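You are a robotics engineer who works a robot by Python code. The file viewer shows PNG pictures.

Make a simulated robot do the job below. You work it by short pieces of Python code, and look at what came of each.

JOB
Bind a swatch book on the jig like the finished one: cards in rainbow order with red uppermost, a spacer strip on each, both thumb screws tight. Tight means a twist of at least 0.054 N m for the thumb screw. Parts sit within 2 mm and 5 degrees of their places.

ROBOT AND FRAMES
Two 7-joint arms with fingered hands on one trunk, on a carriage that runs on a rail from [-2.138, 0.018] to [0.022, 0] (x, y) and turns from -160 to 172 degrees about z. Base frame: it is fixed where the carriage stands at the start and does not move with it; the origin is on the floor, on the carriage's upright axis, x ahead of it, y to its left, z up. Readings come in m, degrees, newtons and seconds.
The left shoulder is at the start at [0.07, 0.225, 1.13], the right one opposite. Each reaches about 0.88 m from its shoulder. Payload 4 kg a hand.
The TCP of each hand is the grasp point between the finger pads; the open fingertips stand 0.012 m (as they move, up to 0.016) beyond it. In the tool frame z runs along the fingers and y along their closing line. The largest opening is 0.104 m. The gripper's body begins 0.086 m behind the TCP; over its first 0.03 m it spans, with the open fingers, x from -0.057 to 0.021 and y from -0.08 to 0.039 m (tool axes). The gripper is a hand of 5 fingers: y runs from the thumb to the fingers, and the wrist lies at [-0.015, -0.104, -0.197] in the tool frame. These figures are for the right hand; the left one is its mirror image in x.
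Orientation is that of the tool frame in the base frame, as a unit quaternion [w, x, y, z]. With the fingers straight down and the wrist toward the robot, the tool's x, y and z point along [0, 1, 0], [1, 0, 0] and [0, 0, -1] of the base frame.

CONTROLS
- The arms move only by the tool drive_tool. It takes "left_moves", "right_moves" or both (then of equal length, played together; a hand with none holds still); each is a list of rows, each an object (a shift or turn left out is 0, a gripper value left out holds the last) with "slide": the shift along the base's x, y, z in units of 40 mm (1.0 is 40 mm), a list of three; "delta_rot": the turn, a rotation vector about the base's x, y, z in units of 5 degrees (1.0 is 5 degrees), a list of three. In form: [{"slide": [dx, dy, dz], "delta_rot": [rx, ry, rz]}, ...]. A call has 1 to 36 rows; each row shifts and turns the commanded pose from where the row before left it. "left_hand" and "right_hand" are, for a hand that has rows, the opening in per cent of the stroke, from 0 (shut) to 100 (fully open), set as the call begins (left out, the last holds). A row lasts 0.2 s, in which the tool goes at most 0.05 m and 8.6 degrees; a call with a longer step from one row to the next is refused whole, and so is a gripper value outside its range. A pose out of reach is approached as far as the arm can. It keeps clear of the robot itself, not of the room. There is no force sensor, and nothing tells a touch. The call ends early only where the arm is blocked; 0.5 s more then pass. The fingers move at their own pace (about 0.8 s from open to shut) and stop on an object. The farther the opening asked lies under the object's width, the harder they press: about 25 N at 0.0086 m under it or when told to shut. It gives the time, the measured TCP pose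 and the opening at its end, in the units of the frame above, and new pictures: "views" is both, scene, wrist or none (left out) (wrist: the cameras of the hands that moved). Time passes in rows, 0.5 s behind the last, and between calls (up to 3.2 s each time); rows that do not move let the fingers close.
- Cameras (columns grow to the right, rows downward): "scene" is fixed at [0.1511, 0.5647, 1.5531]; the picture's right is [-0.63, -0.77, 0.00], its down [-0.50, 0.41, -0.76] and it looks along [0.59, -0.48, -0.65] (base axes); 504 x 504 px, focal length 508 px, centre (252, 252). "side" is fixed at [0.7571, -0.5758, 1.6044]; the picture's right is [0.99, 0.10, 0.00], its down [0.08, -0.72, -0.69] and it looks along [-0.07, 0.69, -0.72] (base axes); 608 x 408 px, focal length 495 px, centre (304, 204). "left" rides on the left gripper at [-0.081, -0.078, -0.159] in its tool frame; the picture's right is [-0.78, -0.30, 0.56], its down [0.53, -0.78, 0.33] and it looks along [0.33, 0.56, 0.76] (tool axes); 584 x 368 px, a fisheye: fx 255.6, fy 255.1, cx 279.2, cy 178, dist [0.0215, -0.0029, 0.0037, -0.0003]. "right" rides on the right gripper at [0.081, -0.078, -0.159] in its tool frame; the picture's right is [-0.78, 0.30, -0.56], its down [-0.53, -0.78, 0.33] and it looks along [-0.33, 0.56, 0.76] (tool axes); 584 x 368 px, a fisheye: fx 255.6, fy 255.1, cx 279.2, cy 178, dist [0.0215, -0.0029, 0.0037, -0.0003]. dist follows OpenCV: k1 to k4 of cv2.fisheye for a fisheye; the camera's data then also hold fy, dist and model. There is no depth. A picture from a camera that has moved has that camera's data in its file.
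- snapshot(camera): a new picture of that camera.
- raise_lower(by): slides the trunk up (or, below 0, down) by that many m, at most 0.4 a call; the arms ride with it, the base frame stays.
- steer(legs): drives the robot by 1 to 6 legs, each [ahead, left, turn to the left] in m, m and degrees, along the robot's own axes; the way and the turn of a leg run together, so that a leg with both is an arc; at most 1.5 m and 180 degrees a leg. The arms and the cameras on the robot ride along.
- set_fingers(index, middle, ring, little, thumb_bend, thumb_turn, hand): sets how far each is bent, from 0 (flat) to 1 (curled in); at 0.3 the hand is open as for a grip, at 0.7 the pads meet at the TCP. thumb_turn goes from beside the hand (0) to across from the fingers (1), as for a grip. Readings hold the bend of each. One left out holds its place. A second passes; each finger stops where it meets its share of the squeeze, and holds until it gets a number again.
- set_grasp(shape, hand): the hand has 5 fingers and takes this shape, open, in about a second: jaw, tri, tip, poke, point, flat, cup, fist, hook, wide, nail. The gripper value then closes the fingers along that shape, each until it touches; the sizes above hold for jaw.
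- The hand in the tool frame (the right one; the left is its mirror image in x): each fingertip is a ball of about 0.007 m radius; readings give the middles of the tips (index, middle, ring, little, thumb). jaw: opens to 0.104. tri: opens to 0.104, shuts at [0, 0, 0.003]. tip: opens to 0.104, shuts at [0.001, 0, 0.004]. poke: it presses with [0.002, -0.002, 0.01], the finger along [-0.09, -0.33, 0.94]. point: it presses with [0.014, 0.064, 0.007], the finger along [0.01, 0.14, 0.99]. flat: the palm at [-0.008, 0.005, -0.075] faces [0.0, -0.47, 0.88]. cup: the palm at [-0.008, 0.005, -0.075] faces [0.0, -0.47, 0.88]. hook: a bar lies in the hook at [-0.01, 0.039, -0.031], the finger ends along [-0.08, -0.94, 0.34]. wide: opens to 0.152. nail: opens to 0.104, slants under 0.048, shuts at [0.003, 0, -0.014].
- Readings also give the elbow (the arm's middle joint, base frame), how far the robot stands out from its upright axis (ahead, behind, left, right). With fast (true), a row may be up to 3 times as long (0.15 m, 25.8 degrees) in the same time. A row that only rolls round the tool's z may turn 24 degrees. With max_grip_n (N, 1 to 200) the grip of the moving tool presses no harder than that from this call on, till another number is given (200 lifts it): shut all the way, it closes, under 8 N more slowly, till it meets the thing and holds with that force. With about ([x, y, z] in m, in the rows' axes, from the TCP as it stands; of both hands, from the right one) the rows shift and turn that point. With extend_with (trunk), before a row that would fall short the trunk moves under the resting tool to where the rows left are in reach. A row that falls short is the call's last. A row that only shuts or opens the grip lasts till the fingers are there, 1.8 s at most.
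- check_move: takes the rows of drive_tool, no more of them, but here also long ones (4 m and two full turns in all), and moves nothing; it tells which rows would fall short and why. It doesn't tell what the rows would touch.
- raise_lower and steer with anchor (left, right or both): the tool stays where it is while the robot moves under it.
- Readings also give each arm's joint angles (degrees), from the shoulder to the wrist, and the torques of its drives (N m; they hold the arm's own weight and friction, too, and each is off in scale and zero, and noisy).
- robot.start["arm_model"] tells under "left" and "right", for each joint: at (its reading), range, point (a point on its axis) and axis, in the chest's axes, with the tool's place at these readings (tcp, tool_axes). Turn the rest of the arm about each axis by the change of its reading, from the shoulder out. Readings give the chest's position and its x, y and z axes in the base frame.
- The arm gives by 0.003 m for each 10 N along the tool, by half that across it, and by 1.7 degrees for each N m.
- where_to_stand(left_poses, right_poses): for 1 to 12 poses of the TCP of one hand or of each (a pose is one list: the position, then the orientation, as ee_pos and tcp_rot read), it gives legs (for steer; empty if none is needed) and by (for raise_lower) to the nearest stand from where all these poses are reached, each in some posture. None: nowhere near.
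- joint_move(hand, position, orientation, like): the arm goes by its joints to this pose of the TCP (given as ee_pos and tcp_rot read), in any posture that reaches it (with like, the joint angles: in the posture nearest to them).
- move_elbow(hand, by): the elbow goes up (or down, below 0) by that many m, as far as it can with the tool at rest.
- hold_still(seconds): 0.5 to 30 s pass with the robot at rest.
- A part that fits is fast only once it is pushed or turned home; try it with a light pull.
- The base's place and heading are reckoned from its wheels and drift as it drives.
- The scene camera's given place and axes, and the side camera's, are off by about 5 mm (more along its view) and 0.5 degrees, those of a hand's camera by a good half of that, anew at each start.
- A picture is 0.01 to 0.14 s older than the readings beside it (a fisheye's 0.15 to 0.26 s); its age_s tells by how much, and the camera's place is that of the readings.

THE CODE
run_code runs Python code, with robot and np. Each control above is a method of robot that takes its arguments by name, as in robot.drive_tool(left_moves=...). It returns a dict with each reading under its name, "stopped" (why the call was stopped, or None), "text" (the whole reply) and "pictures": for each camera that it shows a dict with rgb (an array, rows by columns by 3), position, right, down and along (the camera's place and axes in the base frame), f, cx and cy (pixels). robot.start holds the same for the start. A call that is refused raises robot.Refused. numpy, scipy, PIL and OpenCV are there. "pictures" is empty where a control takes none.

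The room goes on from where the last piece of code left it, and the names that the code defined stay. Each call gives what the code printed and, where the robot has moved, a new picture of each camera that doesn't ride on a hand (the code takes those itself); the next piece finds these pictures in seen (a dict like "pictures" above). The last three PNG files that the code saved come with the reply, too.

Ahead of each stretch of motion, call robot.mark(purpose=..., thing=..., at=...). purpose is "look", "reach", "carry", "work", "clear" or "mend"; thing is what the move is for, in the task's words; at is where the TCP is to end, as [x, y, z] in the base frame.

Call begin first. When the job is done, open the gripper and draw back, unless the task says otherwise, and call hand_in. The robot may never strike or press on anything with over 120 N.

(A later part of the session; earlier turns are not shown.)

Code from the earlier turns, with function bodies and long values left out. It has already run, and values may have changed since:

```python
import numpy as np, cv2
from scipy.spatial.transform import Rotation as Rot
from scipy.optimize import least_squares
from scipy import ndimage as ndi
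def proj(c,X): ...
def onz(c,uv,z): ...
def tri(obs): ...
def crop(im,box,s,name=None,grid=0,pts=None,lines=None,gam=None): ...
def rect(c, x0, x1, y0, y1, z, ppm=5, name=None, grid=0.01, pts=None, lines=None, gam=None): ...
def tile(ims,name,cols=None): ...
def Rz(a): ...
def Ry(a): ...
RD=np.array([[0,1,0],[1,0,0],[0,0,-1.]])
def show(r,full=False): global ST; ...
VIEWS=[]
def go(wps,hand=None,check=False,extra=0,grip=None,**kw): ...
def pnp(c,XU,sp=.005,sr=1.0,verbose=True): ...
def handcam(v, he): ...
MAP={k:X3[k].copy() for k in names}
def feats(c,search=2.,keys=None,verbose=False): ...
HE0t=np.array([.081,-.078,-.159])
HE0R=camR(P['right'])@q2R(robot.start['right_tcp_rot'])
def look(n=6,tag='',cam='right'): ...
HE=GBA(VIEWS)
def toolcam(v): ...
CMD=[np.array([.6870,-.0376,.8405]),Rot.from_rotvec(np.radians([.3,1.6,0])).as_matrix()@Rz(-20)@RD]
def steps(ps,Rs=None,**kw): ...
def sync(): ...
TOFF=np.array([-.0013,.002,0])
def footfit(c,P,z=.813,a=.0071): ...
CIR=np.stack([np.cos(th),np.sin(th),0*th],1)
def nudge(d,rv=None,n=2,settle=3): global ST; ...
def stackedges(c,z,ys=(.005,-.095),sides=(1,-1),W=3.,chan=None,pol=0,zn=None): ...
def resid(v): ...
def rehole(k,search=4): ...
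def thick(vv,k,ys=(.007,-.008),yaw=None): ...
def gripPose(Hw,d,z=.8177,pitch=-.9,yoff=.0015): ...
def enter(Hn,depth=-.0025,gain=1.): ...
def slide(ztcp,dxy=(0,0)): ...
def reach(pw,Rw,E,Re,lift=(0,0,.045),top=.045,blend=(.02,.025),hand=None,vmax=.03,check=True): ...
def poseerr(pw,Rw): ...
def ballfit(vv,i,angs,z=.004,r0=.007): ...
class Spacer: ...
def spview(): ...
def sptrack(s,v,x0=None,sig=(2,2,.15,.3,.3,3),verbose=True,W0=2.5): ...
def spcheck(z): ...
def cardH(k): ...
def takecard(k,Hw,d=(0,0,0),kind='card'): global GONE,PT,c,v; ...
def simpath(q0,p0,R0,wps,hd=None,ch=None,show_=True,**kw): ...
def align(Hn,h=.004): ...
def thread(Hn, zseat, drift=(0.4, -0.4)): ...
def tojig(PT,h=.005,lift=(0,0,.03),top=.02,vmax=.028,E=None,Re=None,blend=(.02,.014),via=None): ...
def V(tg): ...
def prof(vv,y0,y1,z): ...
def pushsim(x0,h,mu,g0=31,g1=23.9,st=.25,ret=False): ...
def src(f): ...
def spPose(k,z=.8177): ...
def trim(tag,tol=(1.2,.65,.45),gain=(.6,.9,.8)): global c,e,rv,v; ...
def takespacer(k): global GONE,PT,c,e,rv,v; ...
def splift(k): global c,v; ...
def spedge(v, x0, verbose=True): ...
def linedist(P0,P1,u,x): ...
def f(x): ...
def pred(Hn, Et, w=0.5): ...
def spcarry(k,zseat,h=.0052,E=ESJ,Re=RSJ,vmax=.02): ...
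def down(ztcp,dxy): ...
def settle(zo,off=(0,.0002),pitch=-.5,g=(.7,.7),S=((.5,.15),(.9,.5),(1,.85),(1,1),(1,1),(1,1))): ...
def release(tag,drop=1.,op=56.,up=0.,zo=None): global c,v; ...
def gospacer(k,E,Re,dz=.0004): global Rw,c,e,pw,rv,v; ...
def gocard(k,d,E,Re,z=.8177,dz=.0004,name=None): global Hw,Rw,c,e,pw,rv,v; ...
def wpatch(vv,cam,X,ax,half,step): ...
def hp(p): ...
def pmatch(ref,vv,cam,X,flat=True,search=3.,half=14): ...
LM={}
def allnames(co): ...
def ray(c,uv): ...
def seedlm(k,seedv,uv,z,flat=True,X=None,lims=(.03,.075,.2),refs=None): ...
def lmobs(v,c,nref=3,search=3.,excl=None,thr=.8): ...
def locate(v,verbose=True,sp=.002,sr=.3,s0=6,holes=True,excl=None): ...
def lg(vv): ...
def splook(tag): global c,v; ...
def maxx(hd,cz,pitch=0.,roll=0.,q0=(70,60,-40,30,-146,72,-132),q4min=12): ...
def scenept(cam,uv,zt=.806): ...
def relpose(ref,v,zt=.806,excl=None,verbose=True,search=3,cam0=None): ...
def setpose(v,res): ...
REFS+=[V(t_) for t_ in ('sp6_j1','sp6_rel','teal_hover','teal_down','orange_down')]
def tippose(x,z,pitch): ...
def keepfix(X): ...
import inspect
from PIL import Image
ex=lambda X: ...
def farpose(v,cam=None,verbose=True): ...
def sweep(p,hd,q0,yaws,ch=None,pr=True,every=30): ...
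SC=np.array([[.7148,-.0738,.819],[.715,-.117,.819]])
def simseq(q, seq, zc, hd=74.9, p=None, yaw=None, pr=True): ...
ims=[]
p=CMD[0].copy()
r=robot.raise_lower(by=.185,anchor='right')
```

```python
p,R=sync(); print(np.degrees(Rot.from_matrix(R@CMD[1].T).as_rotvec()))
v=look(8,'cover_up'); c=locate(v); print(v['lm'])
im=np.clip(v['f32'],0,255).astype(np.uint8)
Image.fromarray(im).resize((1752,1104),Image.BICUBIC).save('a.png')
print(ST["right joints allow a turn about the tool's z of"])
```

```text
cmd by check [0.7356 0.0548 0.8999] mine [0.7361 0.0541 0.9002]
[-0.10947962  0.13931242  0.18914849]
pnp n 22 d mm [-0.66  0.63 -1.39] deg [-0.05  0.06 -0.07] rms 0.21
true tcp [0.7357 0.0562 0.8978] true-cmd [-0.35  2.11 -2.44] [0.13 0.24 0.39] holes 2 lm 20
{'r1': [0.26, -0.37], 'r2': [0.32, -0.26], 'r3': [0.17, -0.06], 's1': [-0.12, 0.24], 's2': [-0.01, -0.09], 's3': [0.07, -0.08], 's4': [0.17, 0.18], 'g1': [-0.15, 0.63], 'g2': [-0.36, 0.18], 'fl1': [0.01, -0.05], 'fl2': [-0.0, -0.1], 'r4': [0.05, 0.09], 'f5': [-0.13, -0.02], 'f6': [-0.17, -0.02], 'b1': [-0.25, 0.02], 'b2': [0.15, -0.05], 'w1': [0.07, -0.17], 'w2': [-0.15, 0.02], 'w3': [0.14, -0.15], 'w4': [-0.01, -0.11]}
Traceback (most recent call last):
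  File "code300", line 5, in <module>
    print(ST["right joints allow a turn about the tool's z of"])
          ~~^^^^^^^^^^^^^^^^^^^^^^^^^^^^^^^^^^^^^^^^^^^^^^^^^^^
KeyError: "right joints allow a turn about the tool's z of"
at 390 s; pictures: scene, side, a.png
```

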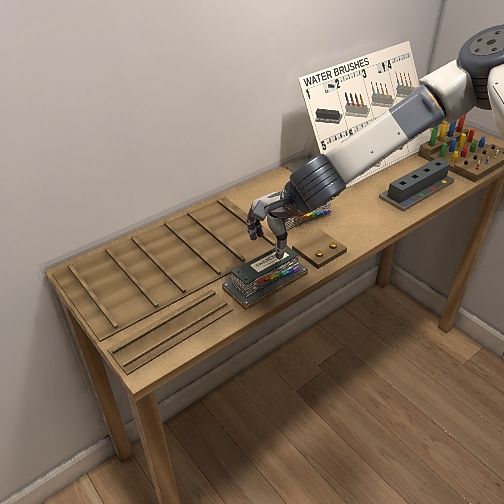

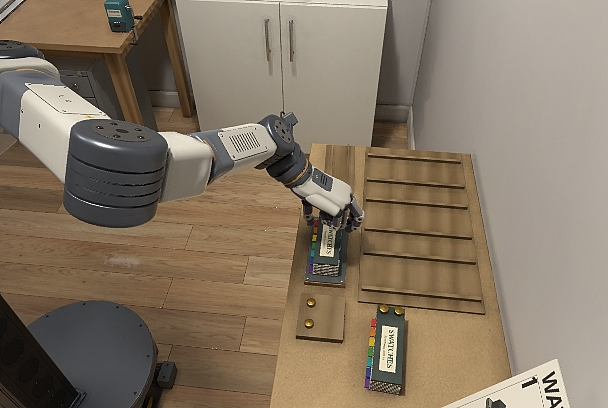

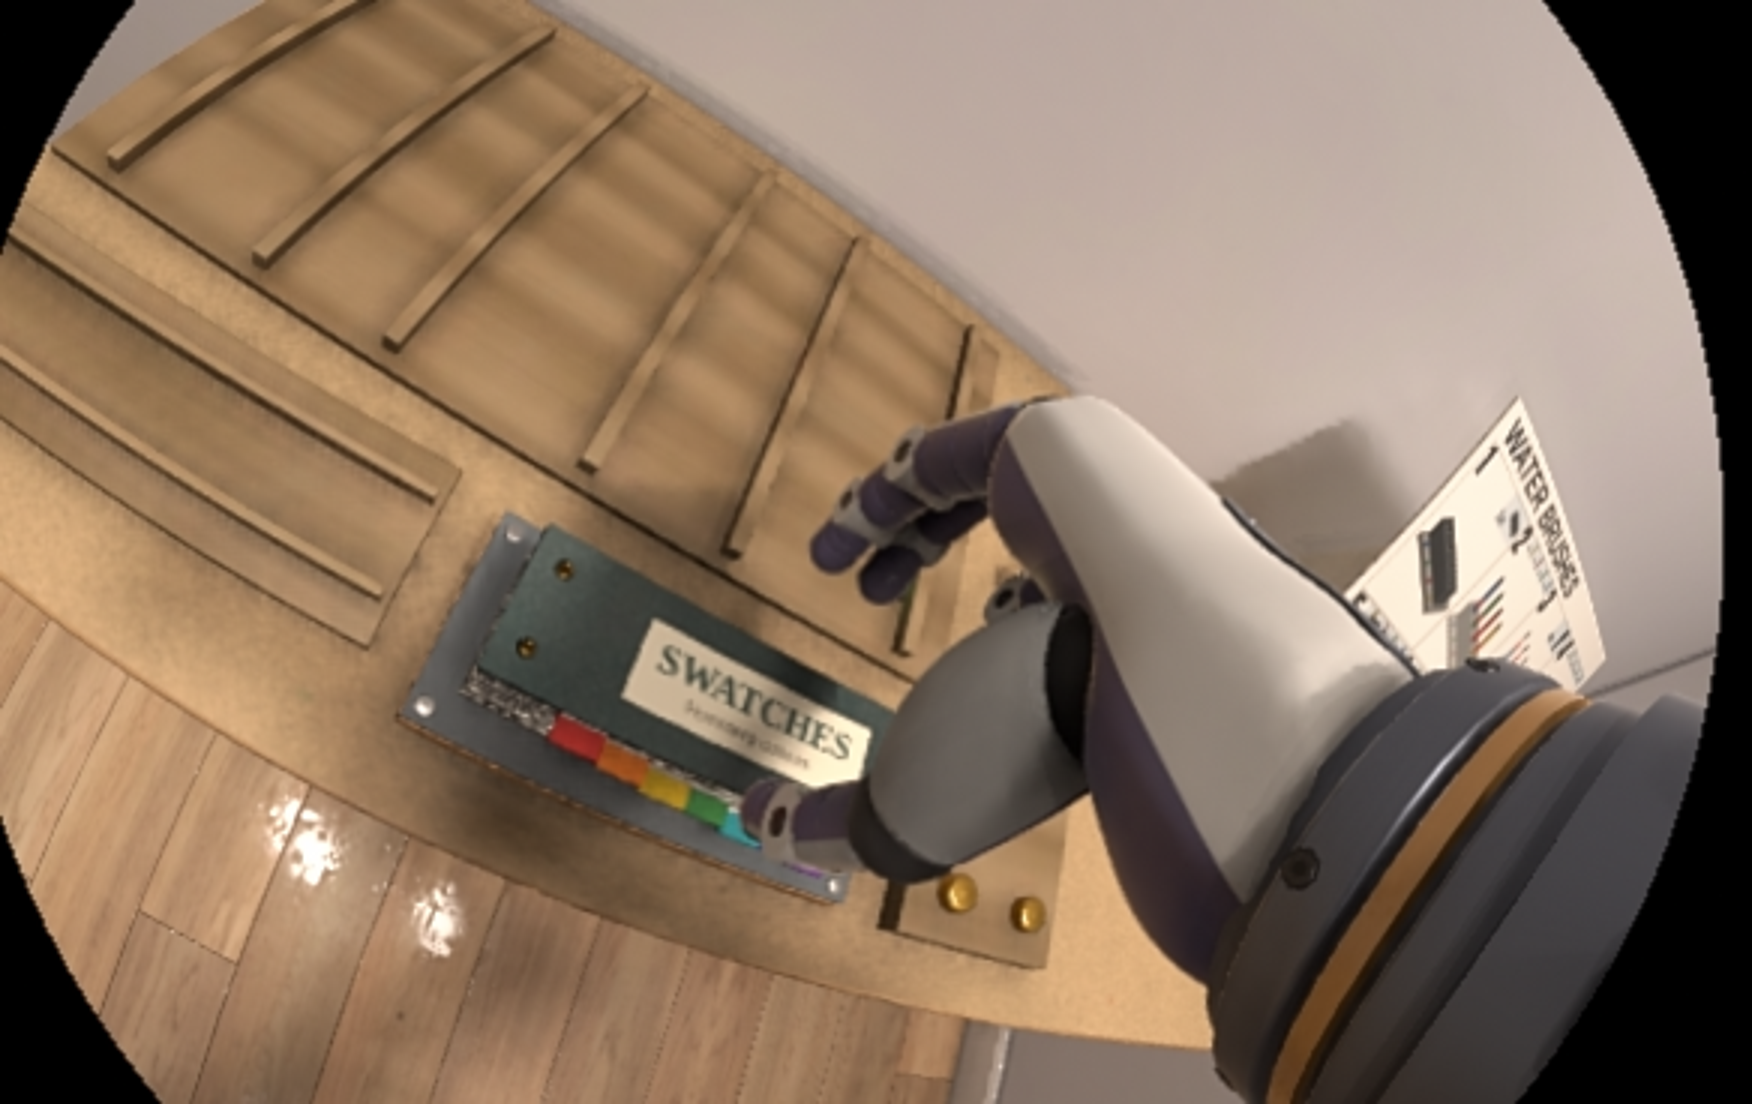

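```python
RJ2=Rot.from_rotvec(np.radians([.13,.24,.39])).as_matrix()
Rn=RJ2.T@Rz(-5)@RD
wps=[(np.array([.718,-.045,.892]),Rn),(np.array([.7130,-.0745,.868]),Rn)]
o=simpath(ST['right_joint angles'],CMD[0],CMD[1],wps,show_=False,vmax=.03,blend=.015); print(o[-1][0].round(0))
ck=go(wps,check=True,vmax=.03,blend=.015)
assert 'every row is in reach' in ck['text']
r=go(wps,vmax=.03,blend=.015,grip=30)
r=robot.set_grasp(shape='tip',hand='right'); show(r)
v=look(8,'s1_via'); c=locate(v); print(v['lm'])
im=np.clip(v['f32'],0,255).astype(np.uint8)
Image.fromarray(im).resize((1752,1104),Image.BICUBIC).save('a.png')
```

```text
[  72.  135. -115.  115. -145.   42.  -84.]
7 every row is in reach
right fingertips at the last pose, as now bent (base frame): [[0.749, -0.069, 0.864], [0.748, -0.086, 0.864], [0.703, -0.098, 0.923], [0.701, -0.11, 0.93], [0.676, -0.071, 0.864]]
t 391.8 stopped None tcp [0.7135, -0.0733, 0.8684] rotv [-0.32 -0.16 -5.43] w 0.0591 tri
  q [72.1, 134.0, -114.8, 115.1, -145.5, 42.6, -83.8] elbow [0.4491, -0.2647, 1.2675] chest [0.0219, -0.0003, 1.2076] base [0.0221, -0.0005, 74.9]
  bend [0.47, 0.48, 0.95, 0.96, 0.47, 1.0] tips [[0.0078, 0.0355, 0.0037], [-0.0089, 0.0359, 0.0033], [-0.0252, -0.0069, -0.0548], [-0.0369, -0.0076, -0.0617], [0.0005, -0.0367, 0.0031]]
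  tq [-8.55, 2.88, 8.38, 1.51, -0.67, 0.29, -0.05]
  rows 7 err mm [0.5 1.2 0.4] deg [-0.2   0.09 -0.04]
t 392.7 stopped None tcp [0.7136, -0.0733, 0.8685] rotv [-0.32 -0.16 -5.43] w 0.104 tip
  q [72.1, 134.0, -114.8, 115.1, -145.5, 42.7, -83.7] elbow [0.4464, -0.2638, 1.2696] chest [0.0219, -0.0004, 1.2076] base [0.0221, -0.0005, 74.9]
  bend [0.3, 0.9, 0.95, 0.96, 0.33, 0.97] tips [[0.0, 0.0579, 0.002], [-0.0091, -0.0047, -0.0434], [-0.0252, -0.0069, -0.0548], [-0.0369, -0.0076, -0.0617], [0.0007, -0.0591, 0.0022]]
  tq [-8.52, 3.12, 8.75, 1.39, -0.69, 0.21, -0.02]
pnp n 8 d mm [ 0.71  1.07 -1.31] deg [0.04 0.16 0.06] rms 0.3
true tcp [ 0.7138 -0.072   0.8673] true-cmd [ 0.82  2.5  -0.67] [-0.02  0.23  0.09] holes 2 lm 6
{'s4': [0.07, 0.02], 'fl1': [-0.11, -0.02], 'fl2': [-0.03, -0.01], 'w1': [-0.01, 0.07], 'w2': [-0.15, 0.17], 'w3': [0.24, -0.73]}
at 393 s; pictures: scene, side, a.png
```

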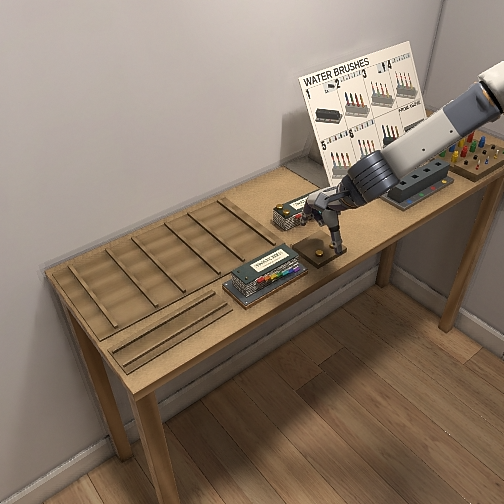

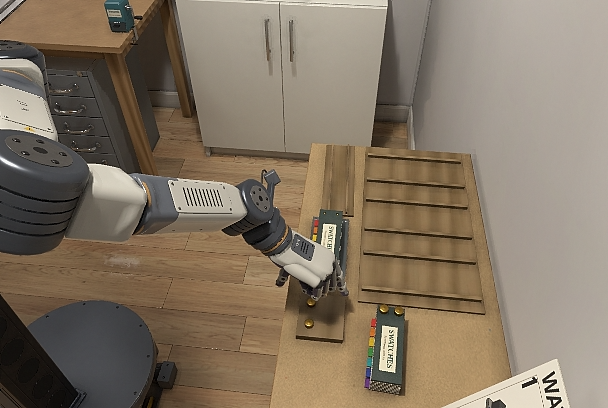

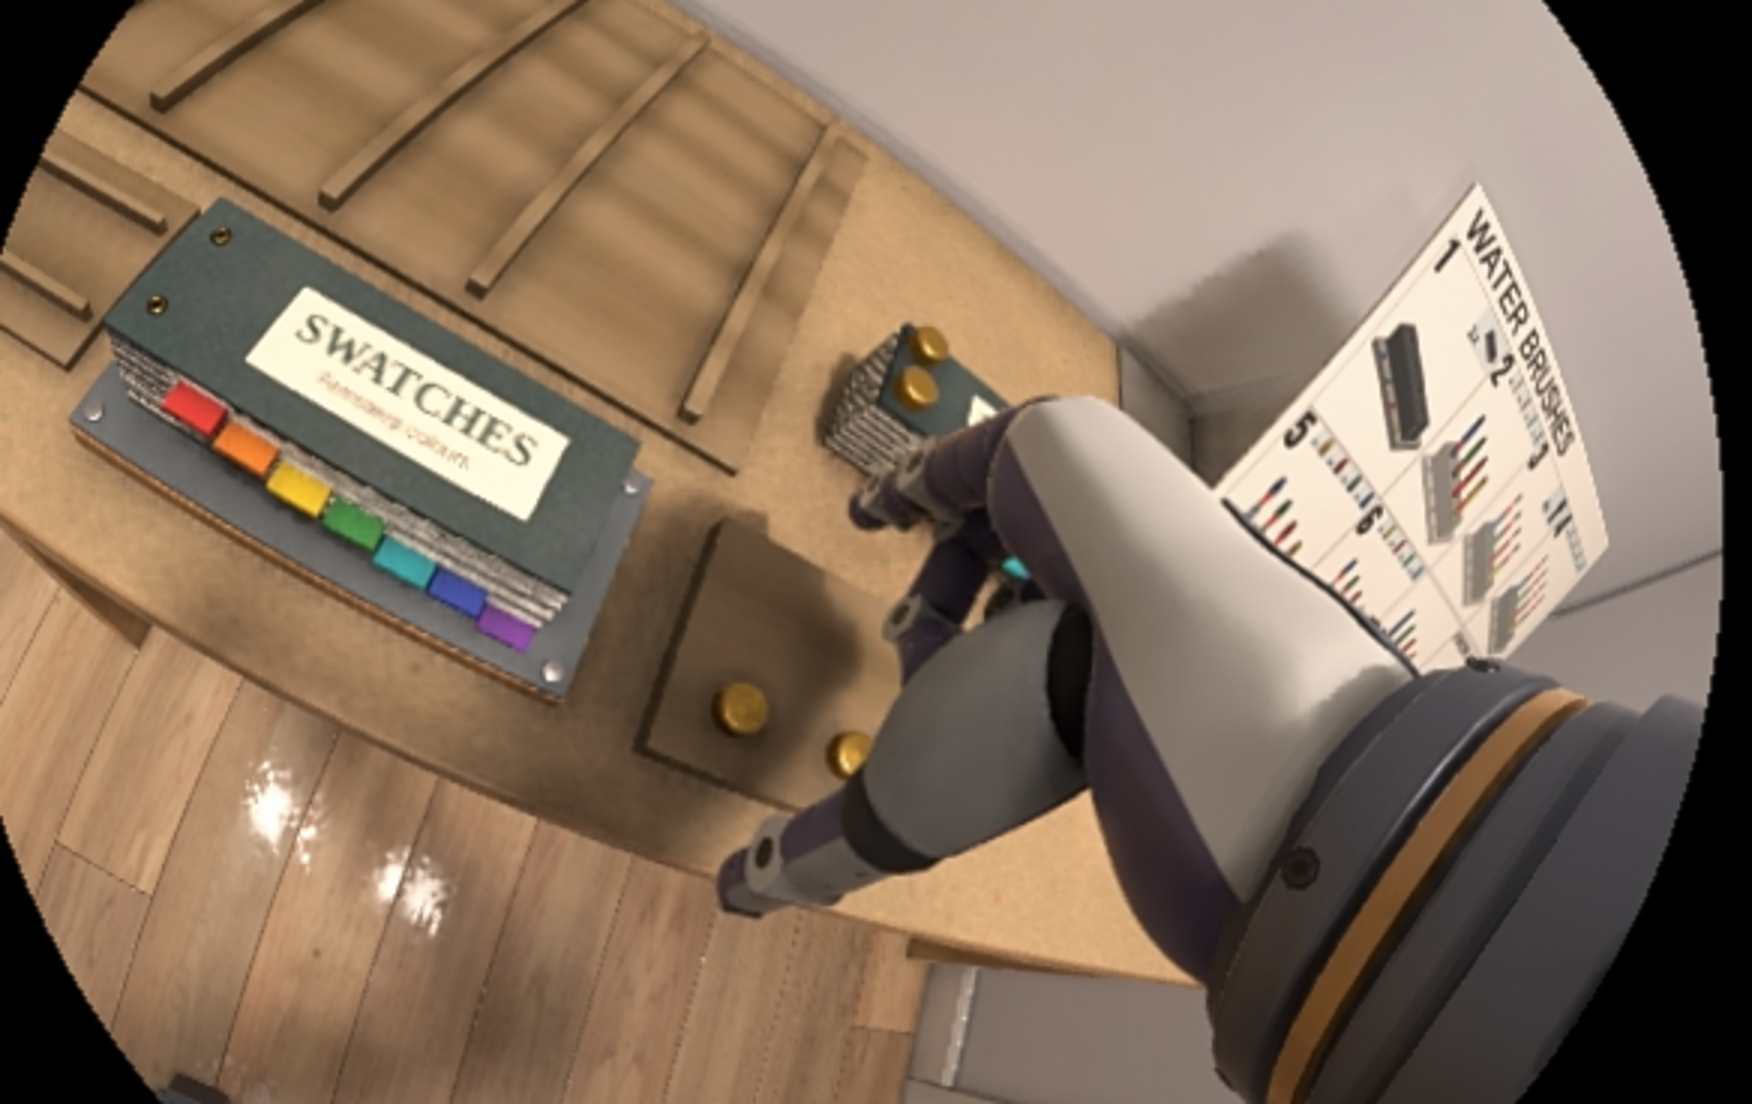

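```python
im=np.clip(v['f32'],0,255).astype(np.uint8)
def cyl(c,P,r,z0,z1): return [proj(c,np.r_[P[:2],z]+CIR*r) for z in (z0,z1)]
tile([crop(im,(230,218,266,254),24,grid=5,gam=.7),crop(im,(230,218,266,254),24,grid=5,gam=.7,lines=cyl(c,SC[0],.008,.811,.819)),crop(im,(288,104,324,140),24,grid=5,gam=.7),crop(im,(266,234,302,270),24,grid=5,gam=.7,lines=cyl(c,SC[1],.008,.811,.819))],'a.png',cols=2)
print(CIR.shape)
```

```text
(25, 3)
at 393 s; pictures: a.png
```

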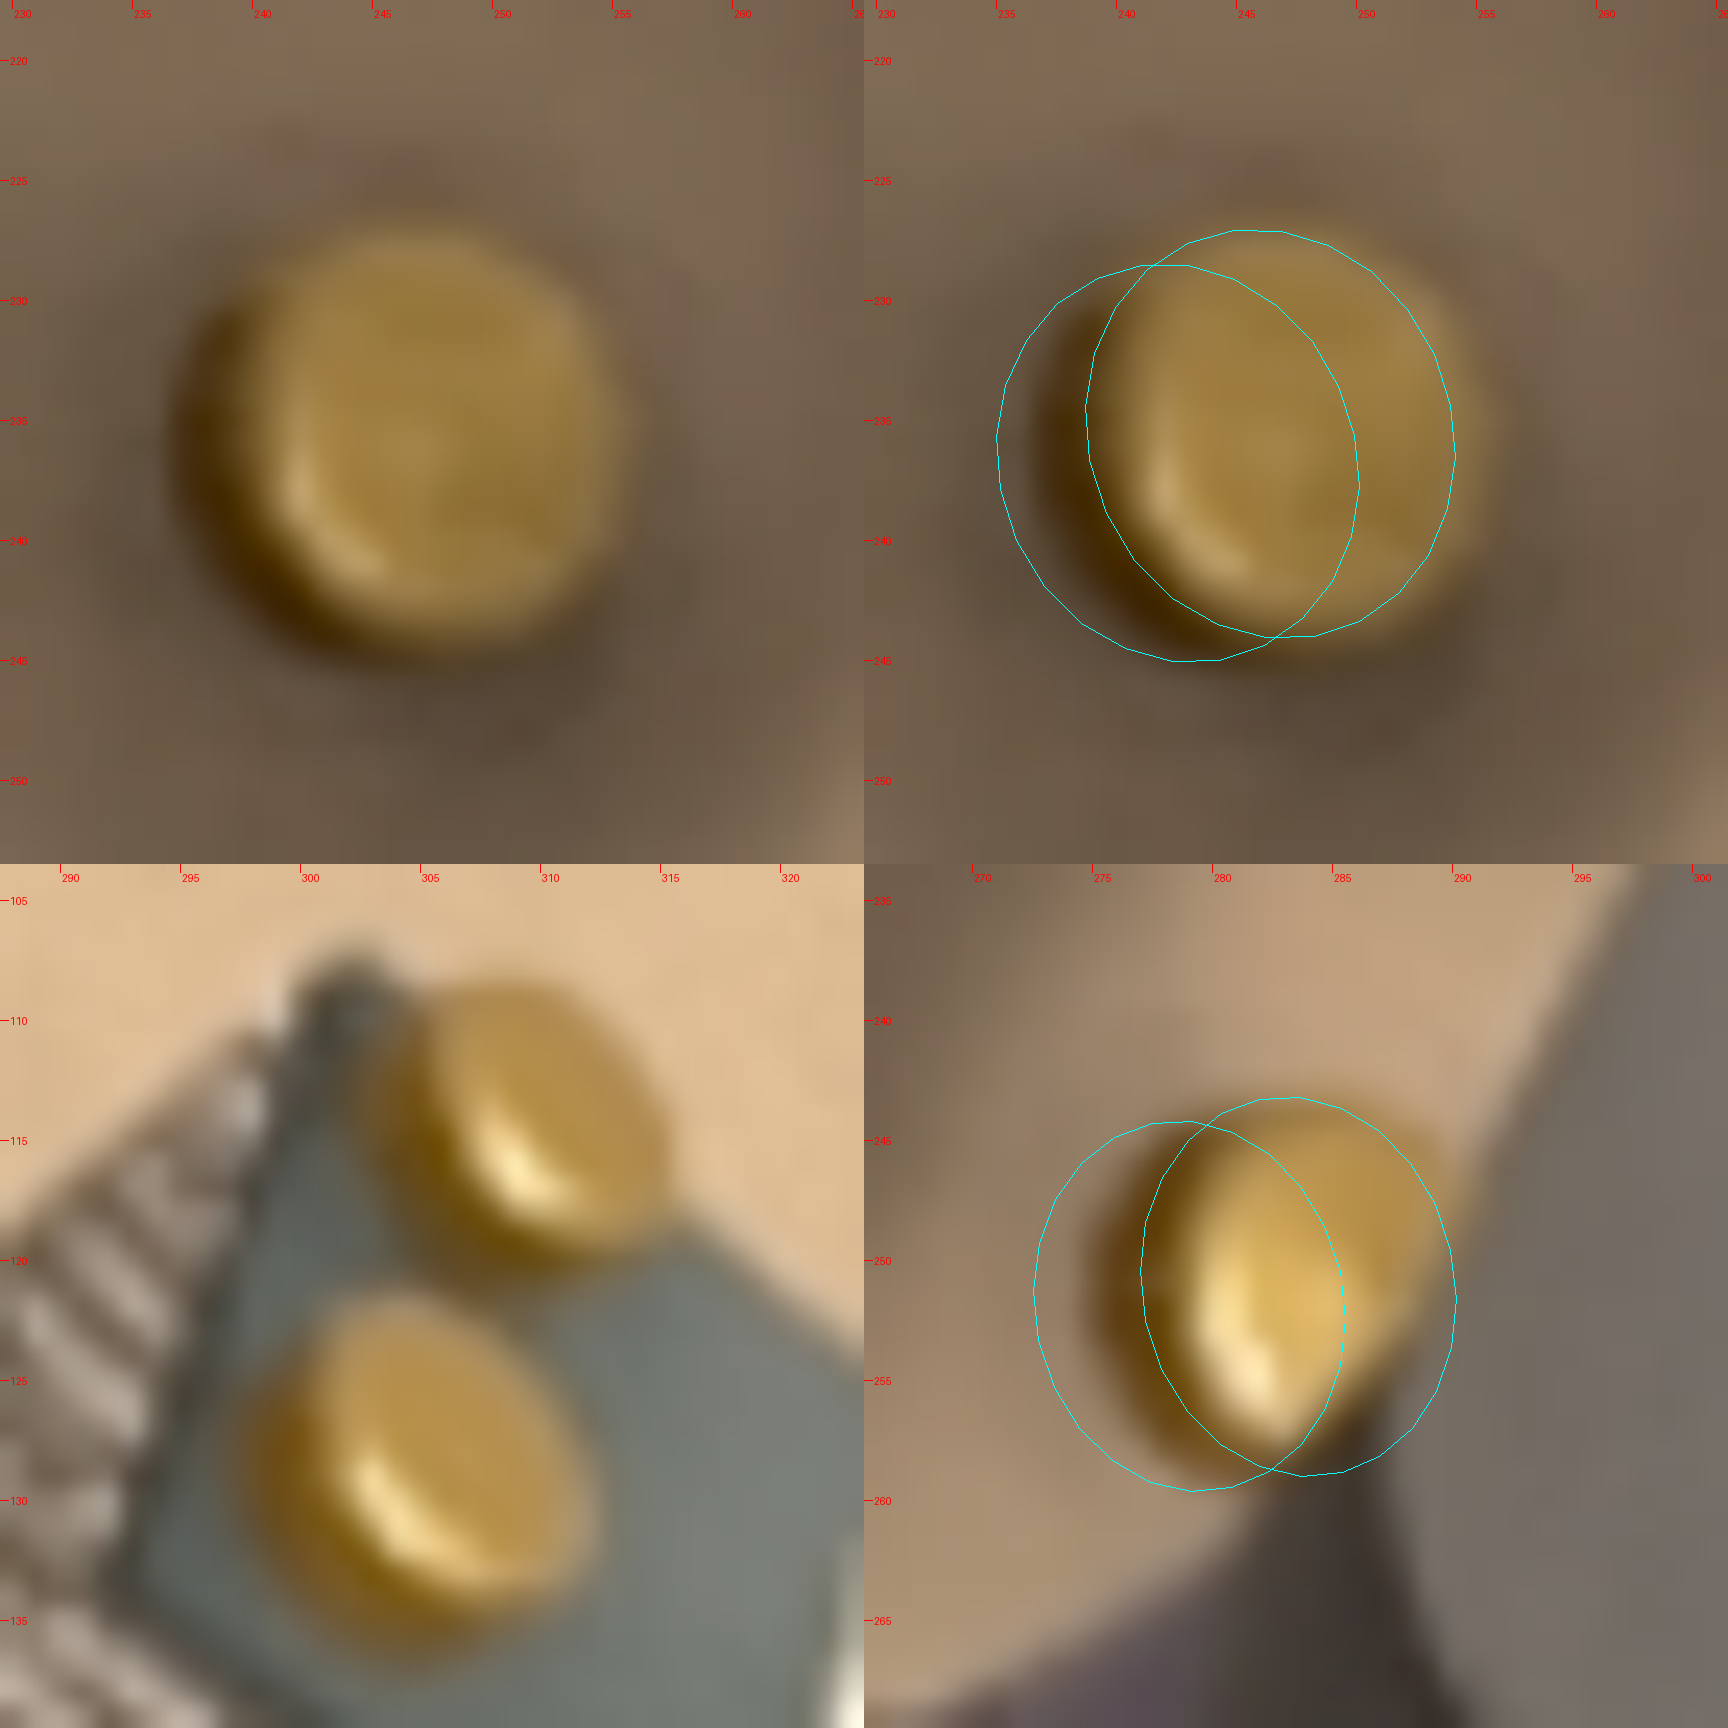

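```python
ZC=.8545
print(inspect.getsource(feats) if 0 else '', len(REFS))
vu=V('cover_up'); vr=V('front_rel'); vs=V('s1_via')
cs=dict(vs['pnp']); cs['rgb']=np.clip(vs['f32'],0,255).astype(np.uint8)
cu=dict(vu['pnp']); cu['rgb']=np.clip(vu['f32'],0,255).astype(np.uint8)
a1=rect(cu,.70,.775,-.02,.145,ZC,ppm=8,gam=.9); a2=rect(cs,.70,.775,-.02,.145,ZC,ppm=8,gam=.9)
tile([a1,a2],'a.png',cols=1)
```

```text
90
at 393 s; pictures: a.png
```

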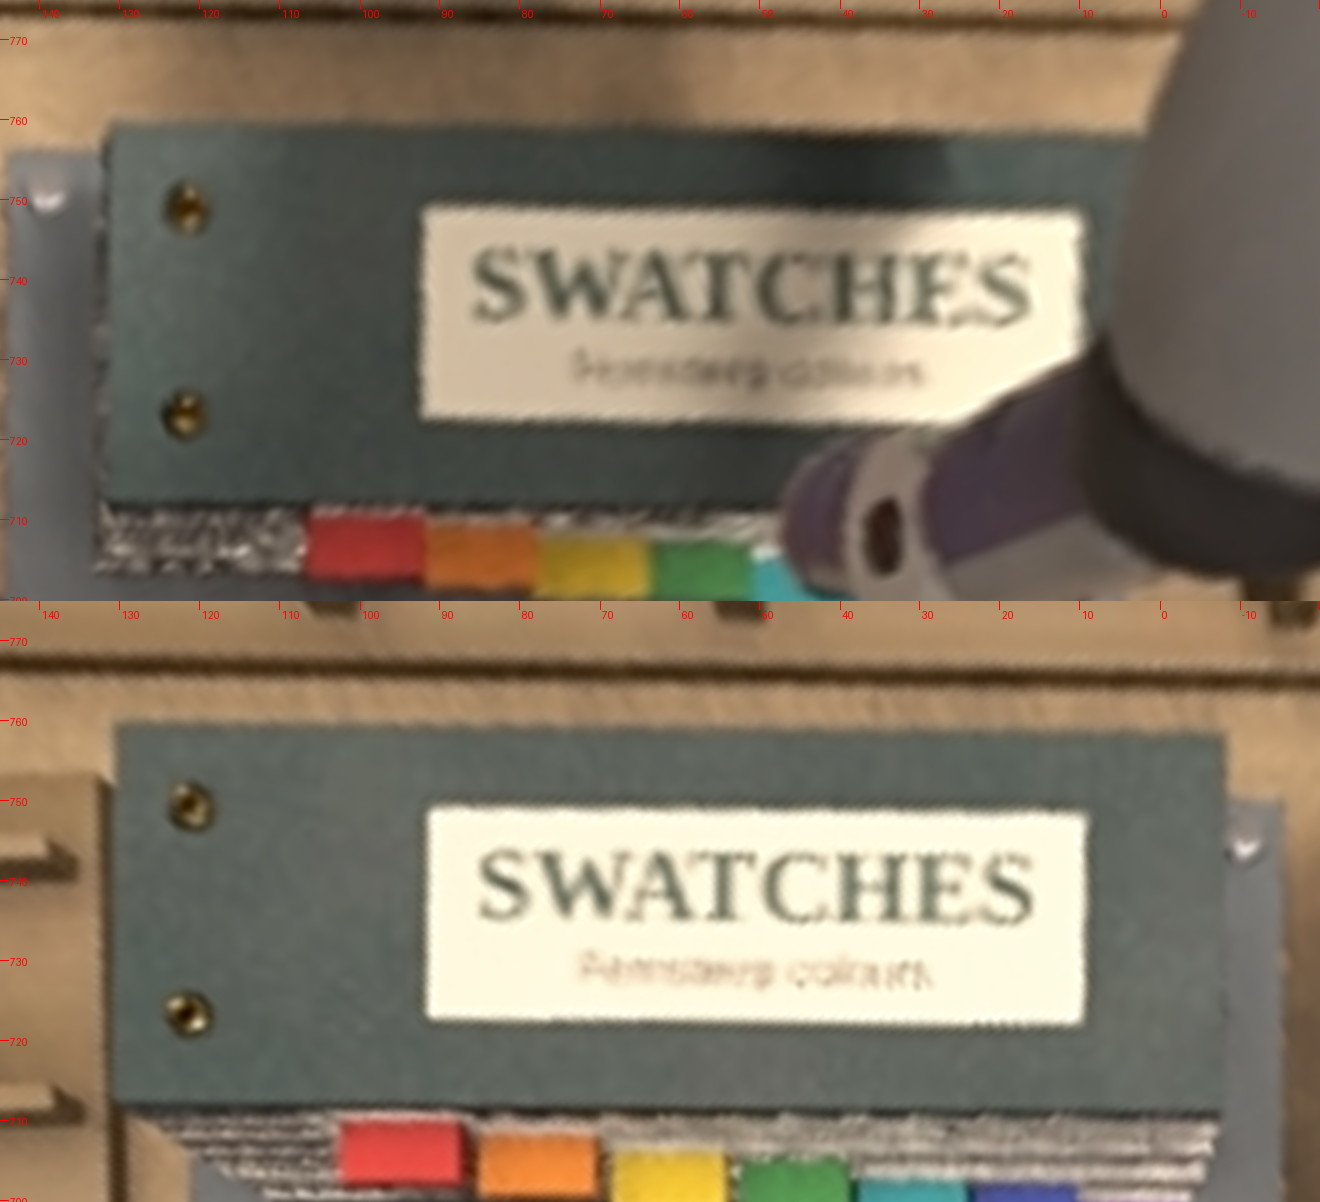

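```python
CL={'l1':(.7490,.0920),'l2':(.7230,.0920),'l3':(.7486,.0100),'l4':(.7224,.0100),'x1':(.739,.081),'x2':(.739,.066),'x3':(.739,.050),'x4':(.738,.036),'x5':(.738,.022)}
CL={k:np.r_[p_,ZC] for k,p_ in CL.items()}
CREF=[vu,vr]
def covobs(v,c,search=3.,thr=.85,refs=None):
    out={}
    for k,X in CL.items():
        U=[]
        for x in (refs or CREF):
            if x is v: continue
            m=pmatch(x,v,c,X,True,search=search,half=12)
            if m and m[1]>thr: U.append(m[0])
        if U: out[k]=U[0]
    return out
def truepose(v,c):
    v['pnp']=c; Rc=HE0R@Rot.from_rotvec(HE[3:]).as_matrix().T
    v['Rtrue']=c['R'].T@Rc; v['ptrue']=c['t']-v['Rtrue']@(HE0t+HE[:3])
def locate2(v,sp=.002,sr=.3,verbose=True,cov=True,fixed=True):
    c0=handcam(v,HE); c=c0
    for s in (5,2.):
        o=feats(c,s) if fixed else {}; XU=[(MAP[k],d['uv'],.7) for k,d in o.items()]
        L=lmobs(v,c,search=min(s,4)) if fixed else {}; L.pop('ts1',None); XU+=[(LM[k][0],u,.3 if k[:2] in('fl','ts') or k=='s2' else .2) for k,u in L.items()]
        K=covobs(v,c,search=min(s,4)) if cov else {}; XU+=[(CL[k],u,.2) for k,u in K.items()]
        c,e=pnp(c0,XU,sp=sp,sr=sr,verbose=verbose and s<3) if XU else (c0,None)
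    truepose(v,c); v['lm']={k:(u-proj(c,LM[k][0])).round(2).tolist() for k,u in L.items()}; v['cl']={k:(u-proj(c,CL[k])).round(2).tolist() for k,u in K.items()}
    if verbose: print('true tcp',v['ptrue'].round(4),'true-cmd',((v['ptrue']-CMD[0])*1000).round(2),np.degrees(Rot.from_matrix(v['Rtrue']@CMD[1].T).as_rotvec()).round(2),'holes',len(o),'lm',len(L),'cover',len(K))
    return c
if not any(x is vu for x in REFS): REFS.append(vu)
c=locate2(v); print(v['lm'],v['cl'])
from scipy.spatial import ConvexHull
AN=np.linspace(0,2*np.pi,72,endpoint=False); C72=np.stack([np.cos(AN),np.sin(AN),0*AN],1)
def silh(c,P,r=.0081,h=.008,ax=None):
    # silhouette of the head; P is the middle of its top face. returns 3D rim points on the outline and outward normals in the picture
    Rm=np.eye(3) if ax is None else Rot.from_rotvec(np.radians(np.r_[ax,0])).as_matrix()
    d=Rm.T@(c['t']-P); top=(C72@d<r); out=P+(C72*r-np.outer(~top,[0,0,h]))@Rm.T
    u=proj(c,out); t=proj(c,out+np.cross([0,0,1.],C72)@Rm.T*1e-4)-u; n=np.stack([t[:,1],-t[:,0]],1); n/=np.linalg.norm(n,axis=1)[:,None]
    n*=np.sign(((u-u.mean(0))*n).sum(1))[:,None]
    return u,n,top
def fingermask(v,u,pad=1.5):
    ct=toolcam(v); ok=np.ones(len(u),bool)
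    for t,r in zip(v['tips'][[0,4]]+TOFF,(.0072,.0088)):
        ok&=np.linalg.norm(u-proj(ct,t),axis=1)>r*255/np.linalg.norm(t-ct['t'])+pad
    return ok
def edgeobs(v,c,P,r=.0081,h=.008,W=2.,ax=None,mask=None):
    u,n,top=silh(c,P,r,h,ax); s=np.arange(-W-1,W+1.01,.1); pts=u[:,None]+n[:,None]*s[None,:,None]; t=np.stack([-n[:,1],n[:,0]],1)
    I=sum(np.stack([ndi.map_coordinates(v['f32'][...,k],[(pts+o*t[:,None])[...,1],(pts+o*t[:,None])[...,0]],order=3) for k in range(3)],-1) for o in (-.6,0,.6))/3
    ins=I[:,:8].mean(1); outs=I[:,-8:].mean(1); D=ins-outs; con=np.linalg.norm(D,axis=1)
    g=-(np.gradient(I,axis=1)*(D/con[:,None])[:,None]).sum(-1)[:,10:-10]; g=ndi.gaussian_filter1d(g,2,axis=1,mode='nearest'); j=g.argmax(1)
    br=lambda a:(a[:,0]-a[:,2])/(a.sum(1)+20)
    ok=(j>0)&(j<g.shape[1]-1)&(con>12)&(br(ins)>br(outs)+.03)&fingermask(v,u)
    if mask is not None: ok&=mask(u)
    return u+n*s[10:-10][j][:,None],n,ok,top
def headfit(vs_,P,r=.0081,h=.008,free='xy',W=(2.5,1.5,1.),verbose=True,mask=None,sd=False):
    x=np.r_[P,r,h]*1e3; idx=['xyzrh'.index(a) for a in free]
    for w in W:
        E=[edgeobs(vv,vv['pnp'],x[:3]/1e3,x[3]/1e3,x[4]/1e3,w,mask=mask) for vv in vs_]
        def f(y):
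            z=x.copy(); z[idx]=y
            return np.concatenate([((silh(vv['pnp'],z[:3]/1e3,z[3]/1e3,z[4]/1e3)[0]-e[0])*e[1]).sum(1)[e[2]] for vv,e in zip(vs_,E)])
        o=least_squares(f,x[idx],loss='soft_l1',f_scale=.25,diff_step=1e-5); x[idx]=o.x
    if verbose: print('head',x.round(2),'n',[int(e[2].sum()) for e in E],'rms %.2f'%np.sqrt(np.mean(o.fun**2)))
    for vv,e in zip(vs_,E): vv['hedge']=e[0][e[2]]
    return x/1e3
def headview(vv,x,s=14,half=20,extra=[],gam=.7):
    cc=vv['pnp']; i_=np.clip(vv['f32'],0,255).astype(np.uint8); u=proj(cc,x[:3]-[0,0,.004]).round().astype(int); bx=(u[0]-half,u[1]-half,u[0]+half,u[1]+half)
    return crop(i_,bx,s,grid=5,gam=gam,lines=cyl(cc,x,x[3],x[2]-x[4],x[2])+list(extra),pts=vv.get('hedge'))
x1=headfit([vs],SC[0]+[0,0,.001],free='xyrh')
vlist=[vs,vu,vr]
x=headfit(vlist,x1[:3],free='xyzrh')
tile([headview(a,x) for a in vlist],'a.png',cols=3)
```

```text
pnp n 13 d mm [ 0.78  2.19 -1.53] deg [-0.04  0.2  -0.03] rms 0.36
true tcp [ 0.7136 -0.0712  0.8672] true-cmd [ 0.63  3.27 -0.8 ] [-0.1   0.27 -0.01] holes 2 lm 6 cover 5
{'s4': [-0.08, -0.17], 'fl1': [-0.06, -0.01], 'fl2': [-0.02, 0.03], 'w1': [-0.04, 0.02], 'w2': [-0.07, 0.2], 'w3': [0.22, -0.73]} {'l1': [-0.04, 0.13], 'l2': [0.07, 0.09], 'x1': [0.04, 0.04], 'x2': [0.06, -0.01], 'x3': [0.03, -0.07]}
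head [714.64 -73.77 820.     7.86   7.82] n [68] rms 0.15
head [713.81 -72.64 822.26   7.93   7.08] n [69, 66, 72] rms 0.19
at 393 s; pictures: a.png
```

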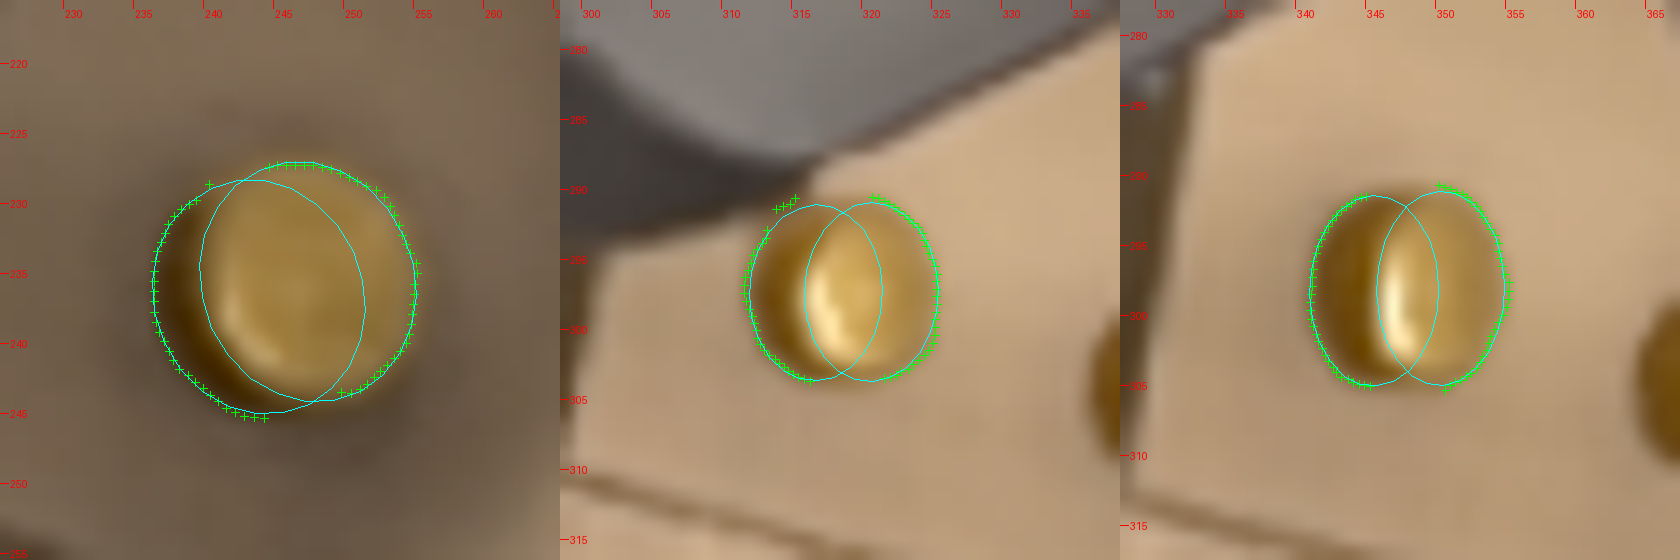

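```python
ims=[]
for vv in (vs,vu):
    cc=vv['pnp']; i_=np.clip(vv['f32'],0,255).astype(np.uint8)
    for X in ([.6965,-.0535,.808],[.776,-.054,.808],[.6955,-.135,.812]):
        u=proj(cc,np.array(X)).round().astype(int)
        ims.append(crop(i_,(u[0]-15,u[1]-15,u[0]+15,u[1]+15),20,grid=5,gam=.7))
tile(ims,'a.png',cols=3)
print({k:MAP[k].round(4) for k in ('j1','j2','j3','j4')})
old=[V(t) for t in ('hover p1','dragged','nail open','p2hover')]
for o_ in old: print(o_['tag'],o_.get('ptrue'),o_['tcp'].round(4))
```

```text
{'j1': array([0.7693, 0.1388, 0.8132]), 'j2': array([0.7028, 0.1392, 0.8132]), 'j3': array([ 0.768 , -0.0172,  0.8132]), 'j4': array([ 0.7026, -0.017 ,  0.8132])}
hover p1 [ 0.68728015 -0.03908236  0.87771142] [ 0.6881 -0.0395  0.8763]
dragged [ 0.6728646  -0.03166085  0.86317618] [ 0.6734 -0.0326  0.8643]
nail open [ 0.68372729 -0.03467608  0.86780974] [ 0.6839 -0.0353  0.8687]
p2hover [ 1.00838996 -0.09036043  0.84735251] [ 1.0076 -0.093   0.8501]
at 393 s; pictures: a.png
```

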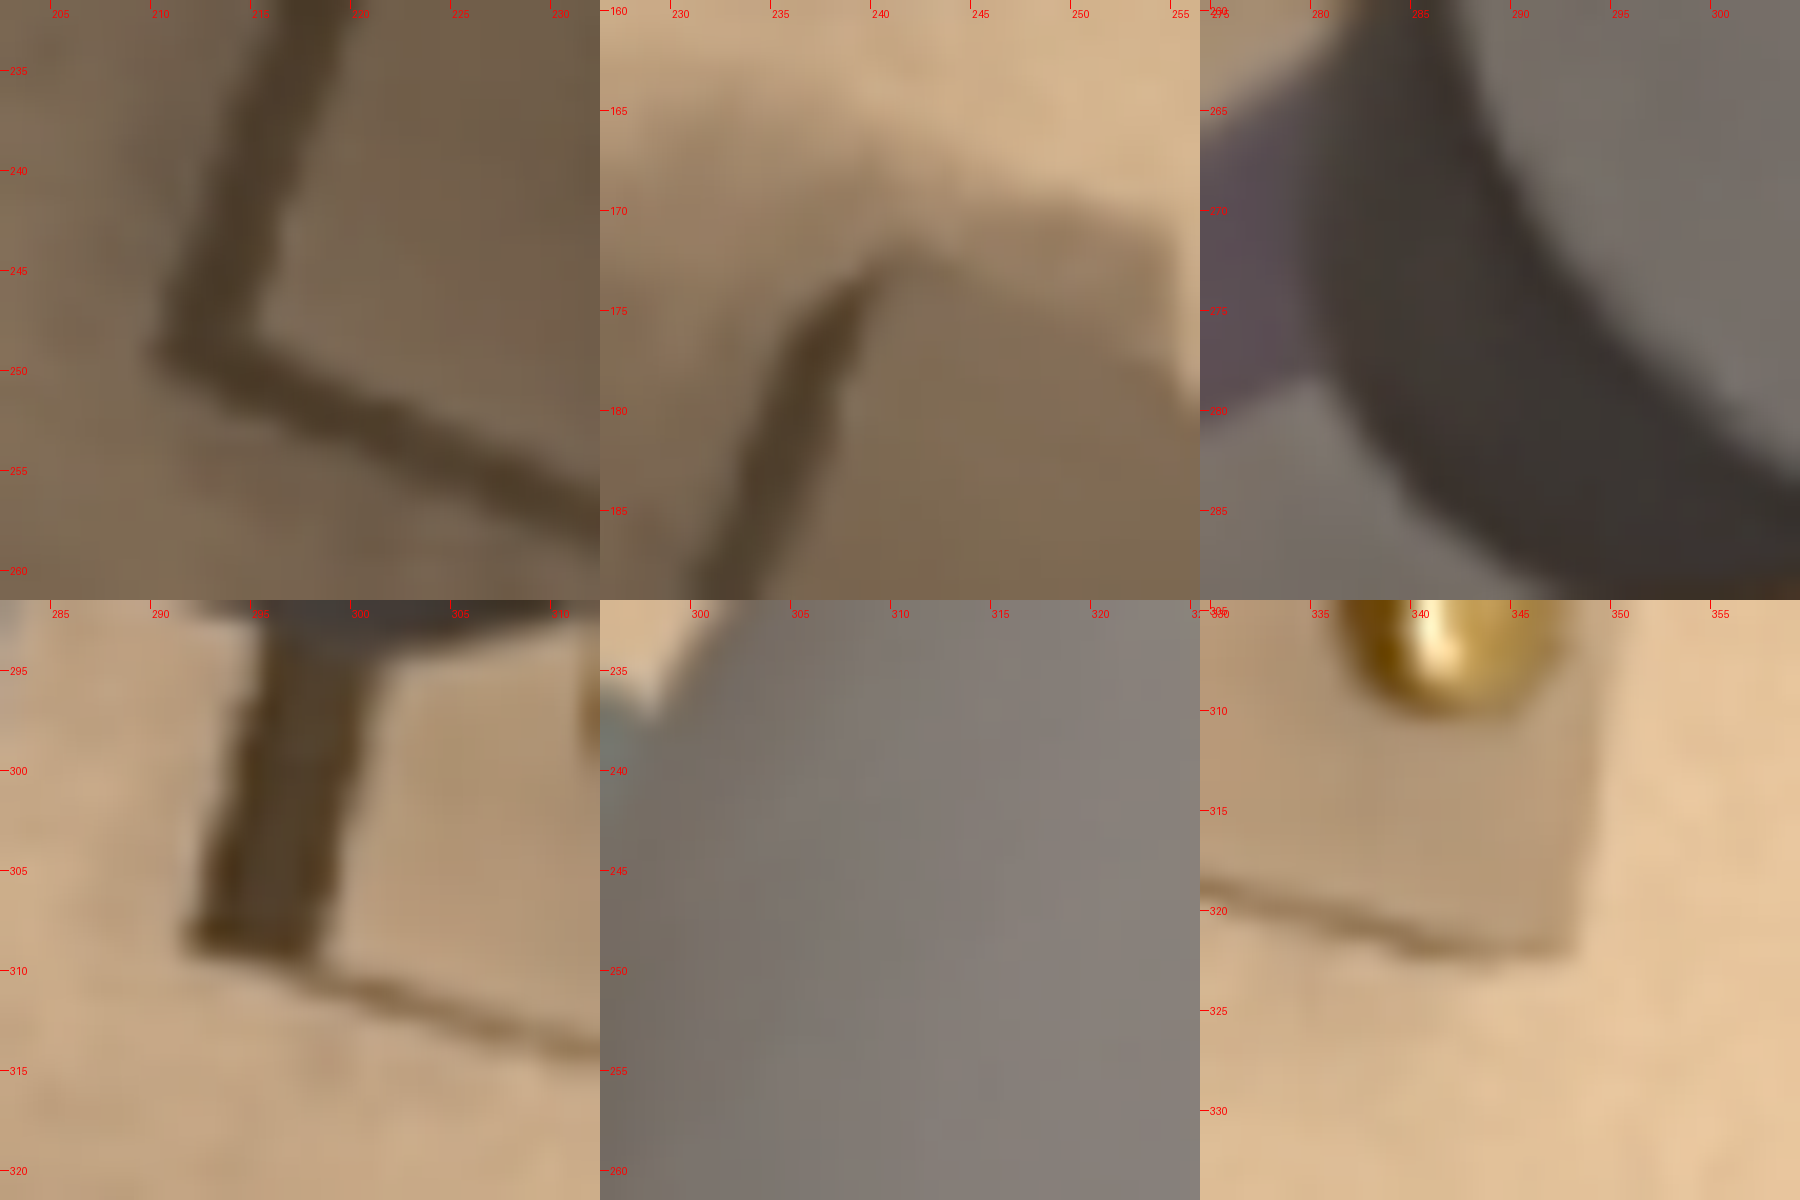

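```python
print('bottom',tri([(vs['pnp'],(210.1,250.0)),(vu['pnp'],(291.8,308.8))]))
print('top',tri([(vs['pnp'],(215.1,248.1)),(vu['pnp'],(298.3,309.4))]))
for vv,ub,ut in ((vs,(210.1,250.0),(215.1,248.1)),(vu,(291.8,308.8),(298.3,309.4))):
    B=onz(vv['pnp'],ub,.799); zz=np.arange(.805,.82,.0001); e=[np.linalg.norm(proj(vv['pnp'],np.r_[B[:2],z])-ut) for z in zz]; print(B.round(4),zz[np.argmin(e)].round(4),min(e))
for L in ([old[0]],[old[1]],[old[0],vu,vr]):
    headfit(L,x[:3],r=.008,h=.0075,free='xy' if len(L)==1 else 'xyz')
```

```text
bottom (array([ 0.69317381, -0.05001436,  0.80038535]), [array([ 0.08, -0.12]), array([-0.09,  0.16])])
top (array([ 0.69342955, -0.0498383 ,  0.81343132]), [array([-0.09,  0.14]), array([ 0.11, -0.2 ])])
[ 0.6933 -0.0504  0.799 ] 0.8127 0.5649251389034897
[ 0.6936 -0.0511  0.799 ] 0.8116 0.1414206026512947
head [714.2  -73.1  822.26   8.     7.5 ] n [68] rms 0.29
head [713.66 -71.93 822.26   8.     7.5 ] n [55] rms 0.25
head [714.08 -73.14 822.02   8.     7.5 ] n [69, 67, 72] rms 0.27
at 393 s; pictures: none, as the robot has not moved
```

```python
S1=headfit([vs],np.r_[x[:2],.8215],r=.008,h=.0078,free='xy')[:3]
PC=np.array([-.0005,.002,.0036])   # pinch centre in the tool
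PITCH=-1.5
def pinchpose(X,yaw,zc,pc=None,pitch=None):
    R=Rz(yaw)@Ry(PITCH if pitch is None else pitch)@RD; return np.r_[X[:2],zc]-R@(PC if pc is None else pc),R
def cmdfor(pw,Rw): return pw-(v['ptrue']-CMD[0]), Rw@v['Rtrue'].T@CMD[1]
pw,Rw=pinchpose(S1,-5,.8325); pn,Rn=cmdfor(pw,Rw); pn[2]+=.0008
r=go([(pn,Rn)],hand=25,vmax=.010,extra=2)
v=look(8,'s1_hover'); c=locate2(v); print(v['lm'],v['cl']); poseerr(pw,Rw)
x=headfit([v],S1,r=.008,h=.0078,free='xy')
def balls(vv,off=None,rr=(.0067,.0083)):
    ct=toolcam(vv); an=np.linspace(0,2*np.pi,40); Ls=[]
    for t,r_ in zip(vv['tips'][[0,4]]+(TOFF if off is None else off),rr):
        d=t-ct['t']; d/=np.linalg.norm(d); a=np.cross(d,[0,0,1.]); a/=np.linalg.norm(a); b=np.cross(d,a)
        Ls.append(proj(ct,t+r_*(np.outer(np.cos(an),a)+np.outer(np.sin(an),b))))
    return Ls
im=np.clip(v['f32'],0,255).astype(np.uint8)
tile([crop(im,(240,185,300,268),14,grid=5,gam=.65),crop(im,(240,185,300,268),14,grid=5,gam=.65,lines=balls(v)+cyl(c,x,.008,x[2]-.0078,x[2]))],'a.png')
```

```text
head [714.11 -73.13 821.5    8.     7.8 ] n [71] rms 0.24
t 394.5 stopped None tcp [0.7112, -0.0766, 0.8384] rotv [ 0.   -1.62 -4.94] w 0.0226 tip
  q [77.7, 133.0, -122.4, 113.3, -154.3, 42.1, -79.0] elbow [0.4499, -0.2666, 1.2438] chest [0.0219, -0.0005, 1.2076] base [0.0221, -0.0005, 74.9]
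  bend [0.62, 0.93, 0.95, 0.96, 0.62, 1.0] tips [[-0.0001, 0.0172, 0.0039], [-0.0086, -0.0035, -0.0468], [-0.0246, -0.0074, -0.0555], [-0.0364, -0.008, -0.0624], [-0.0003, -0.0188, 0.0034]]
  tq [-8.21, 2.65, 7.95, 2.19, -0.61, 0.23, -0.08]
  rows 8 err mm [-0.2 -0.9  0.8] deg [-0.04  0.14  0.05]
pnp n 11 d mm [ 1.72  1.03 -0.19] deg [0.15 0.06 0.09] rms 0.34
true tcp [ 0.7115 -0.0735  0.8374] true-cmd [ 0.07  2.18 -0.28] [0.15 0.23 0.2 ] holes 2 lm 4 cover 5
{'fl2': [-0.14, 0.04], 'w1': [-0.03, 0.07], 'w2': [-0.01, 0.22], 'w3': [0.15, -0.8]} {'l1': [-0.14, 0.07], 'l2': [0.05, 0.05], 'x1': [0.01, 0.02], 'x2': [0.08, -0.04], 'x3': [0.08, -0.06]}
pose err mm [-0.56 -1.09  1.32] deg [ 0.26 -0.04  0.21]
head [714.41 -73.64 821.5    8.     7.8 ] n [59] rms 0.28
at 395 s; pictures: scene, side, a.png
```

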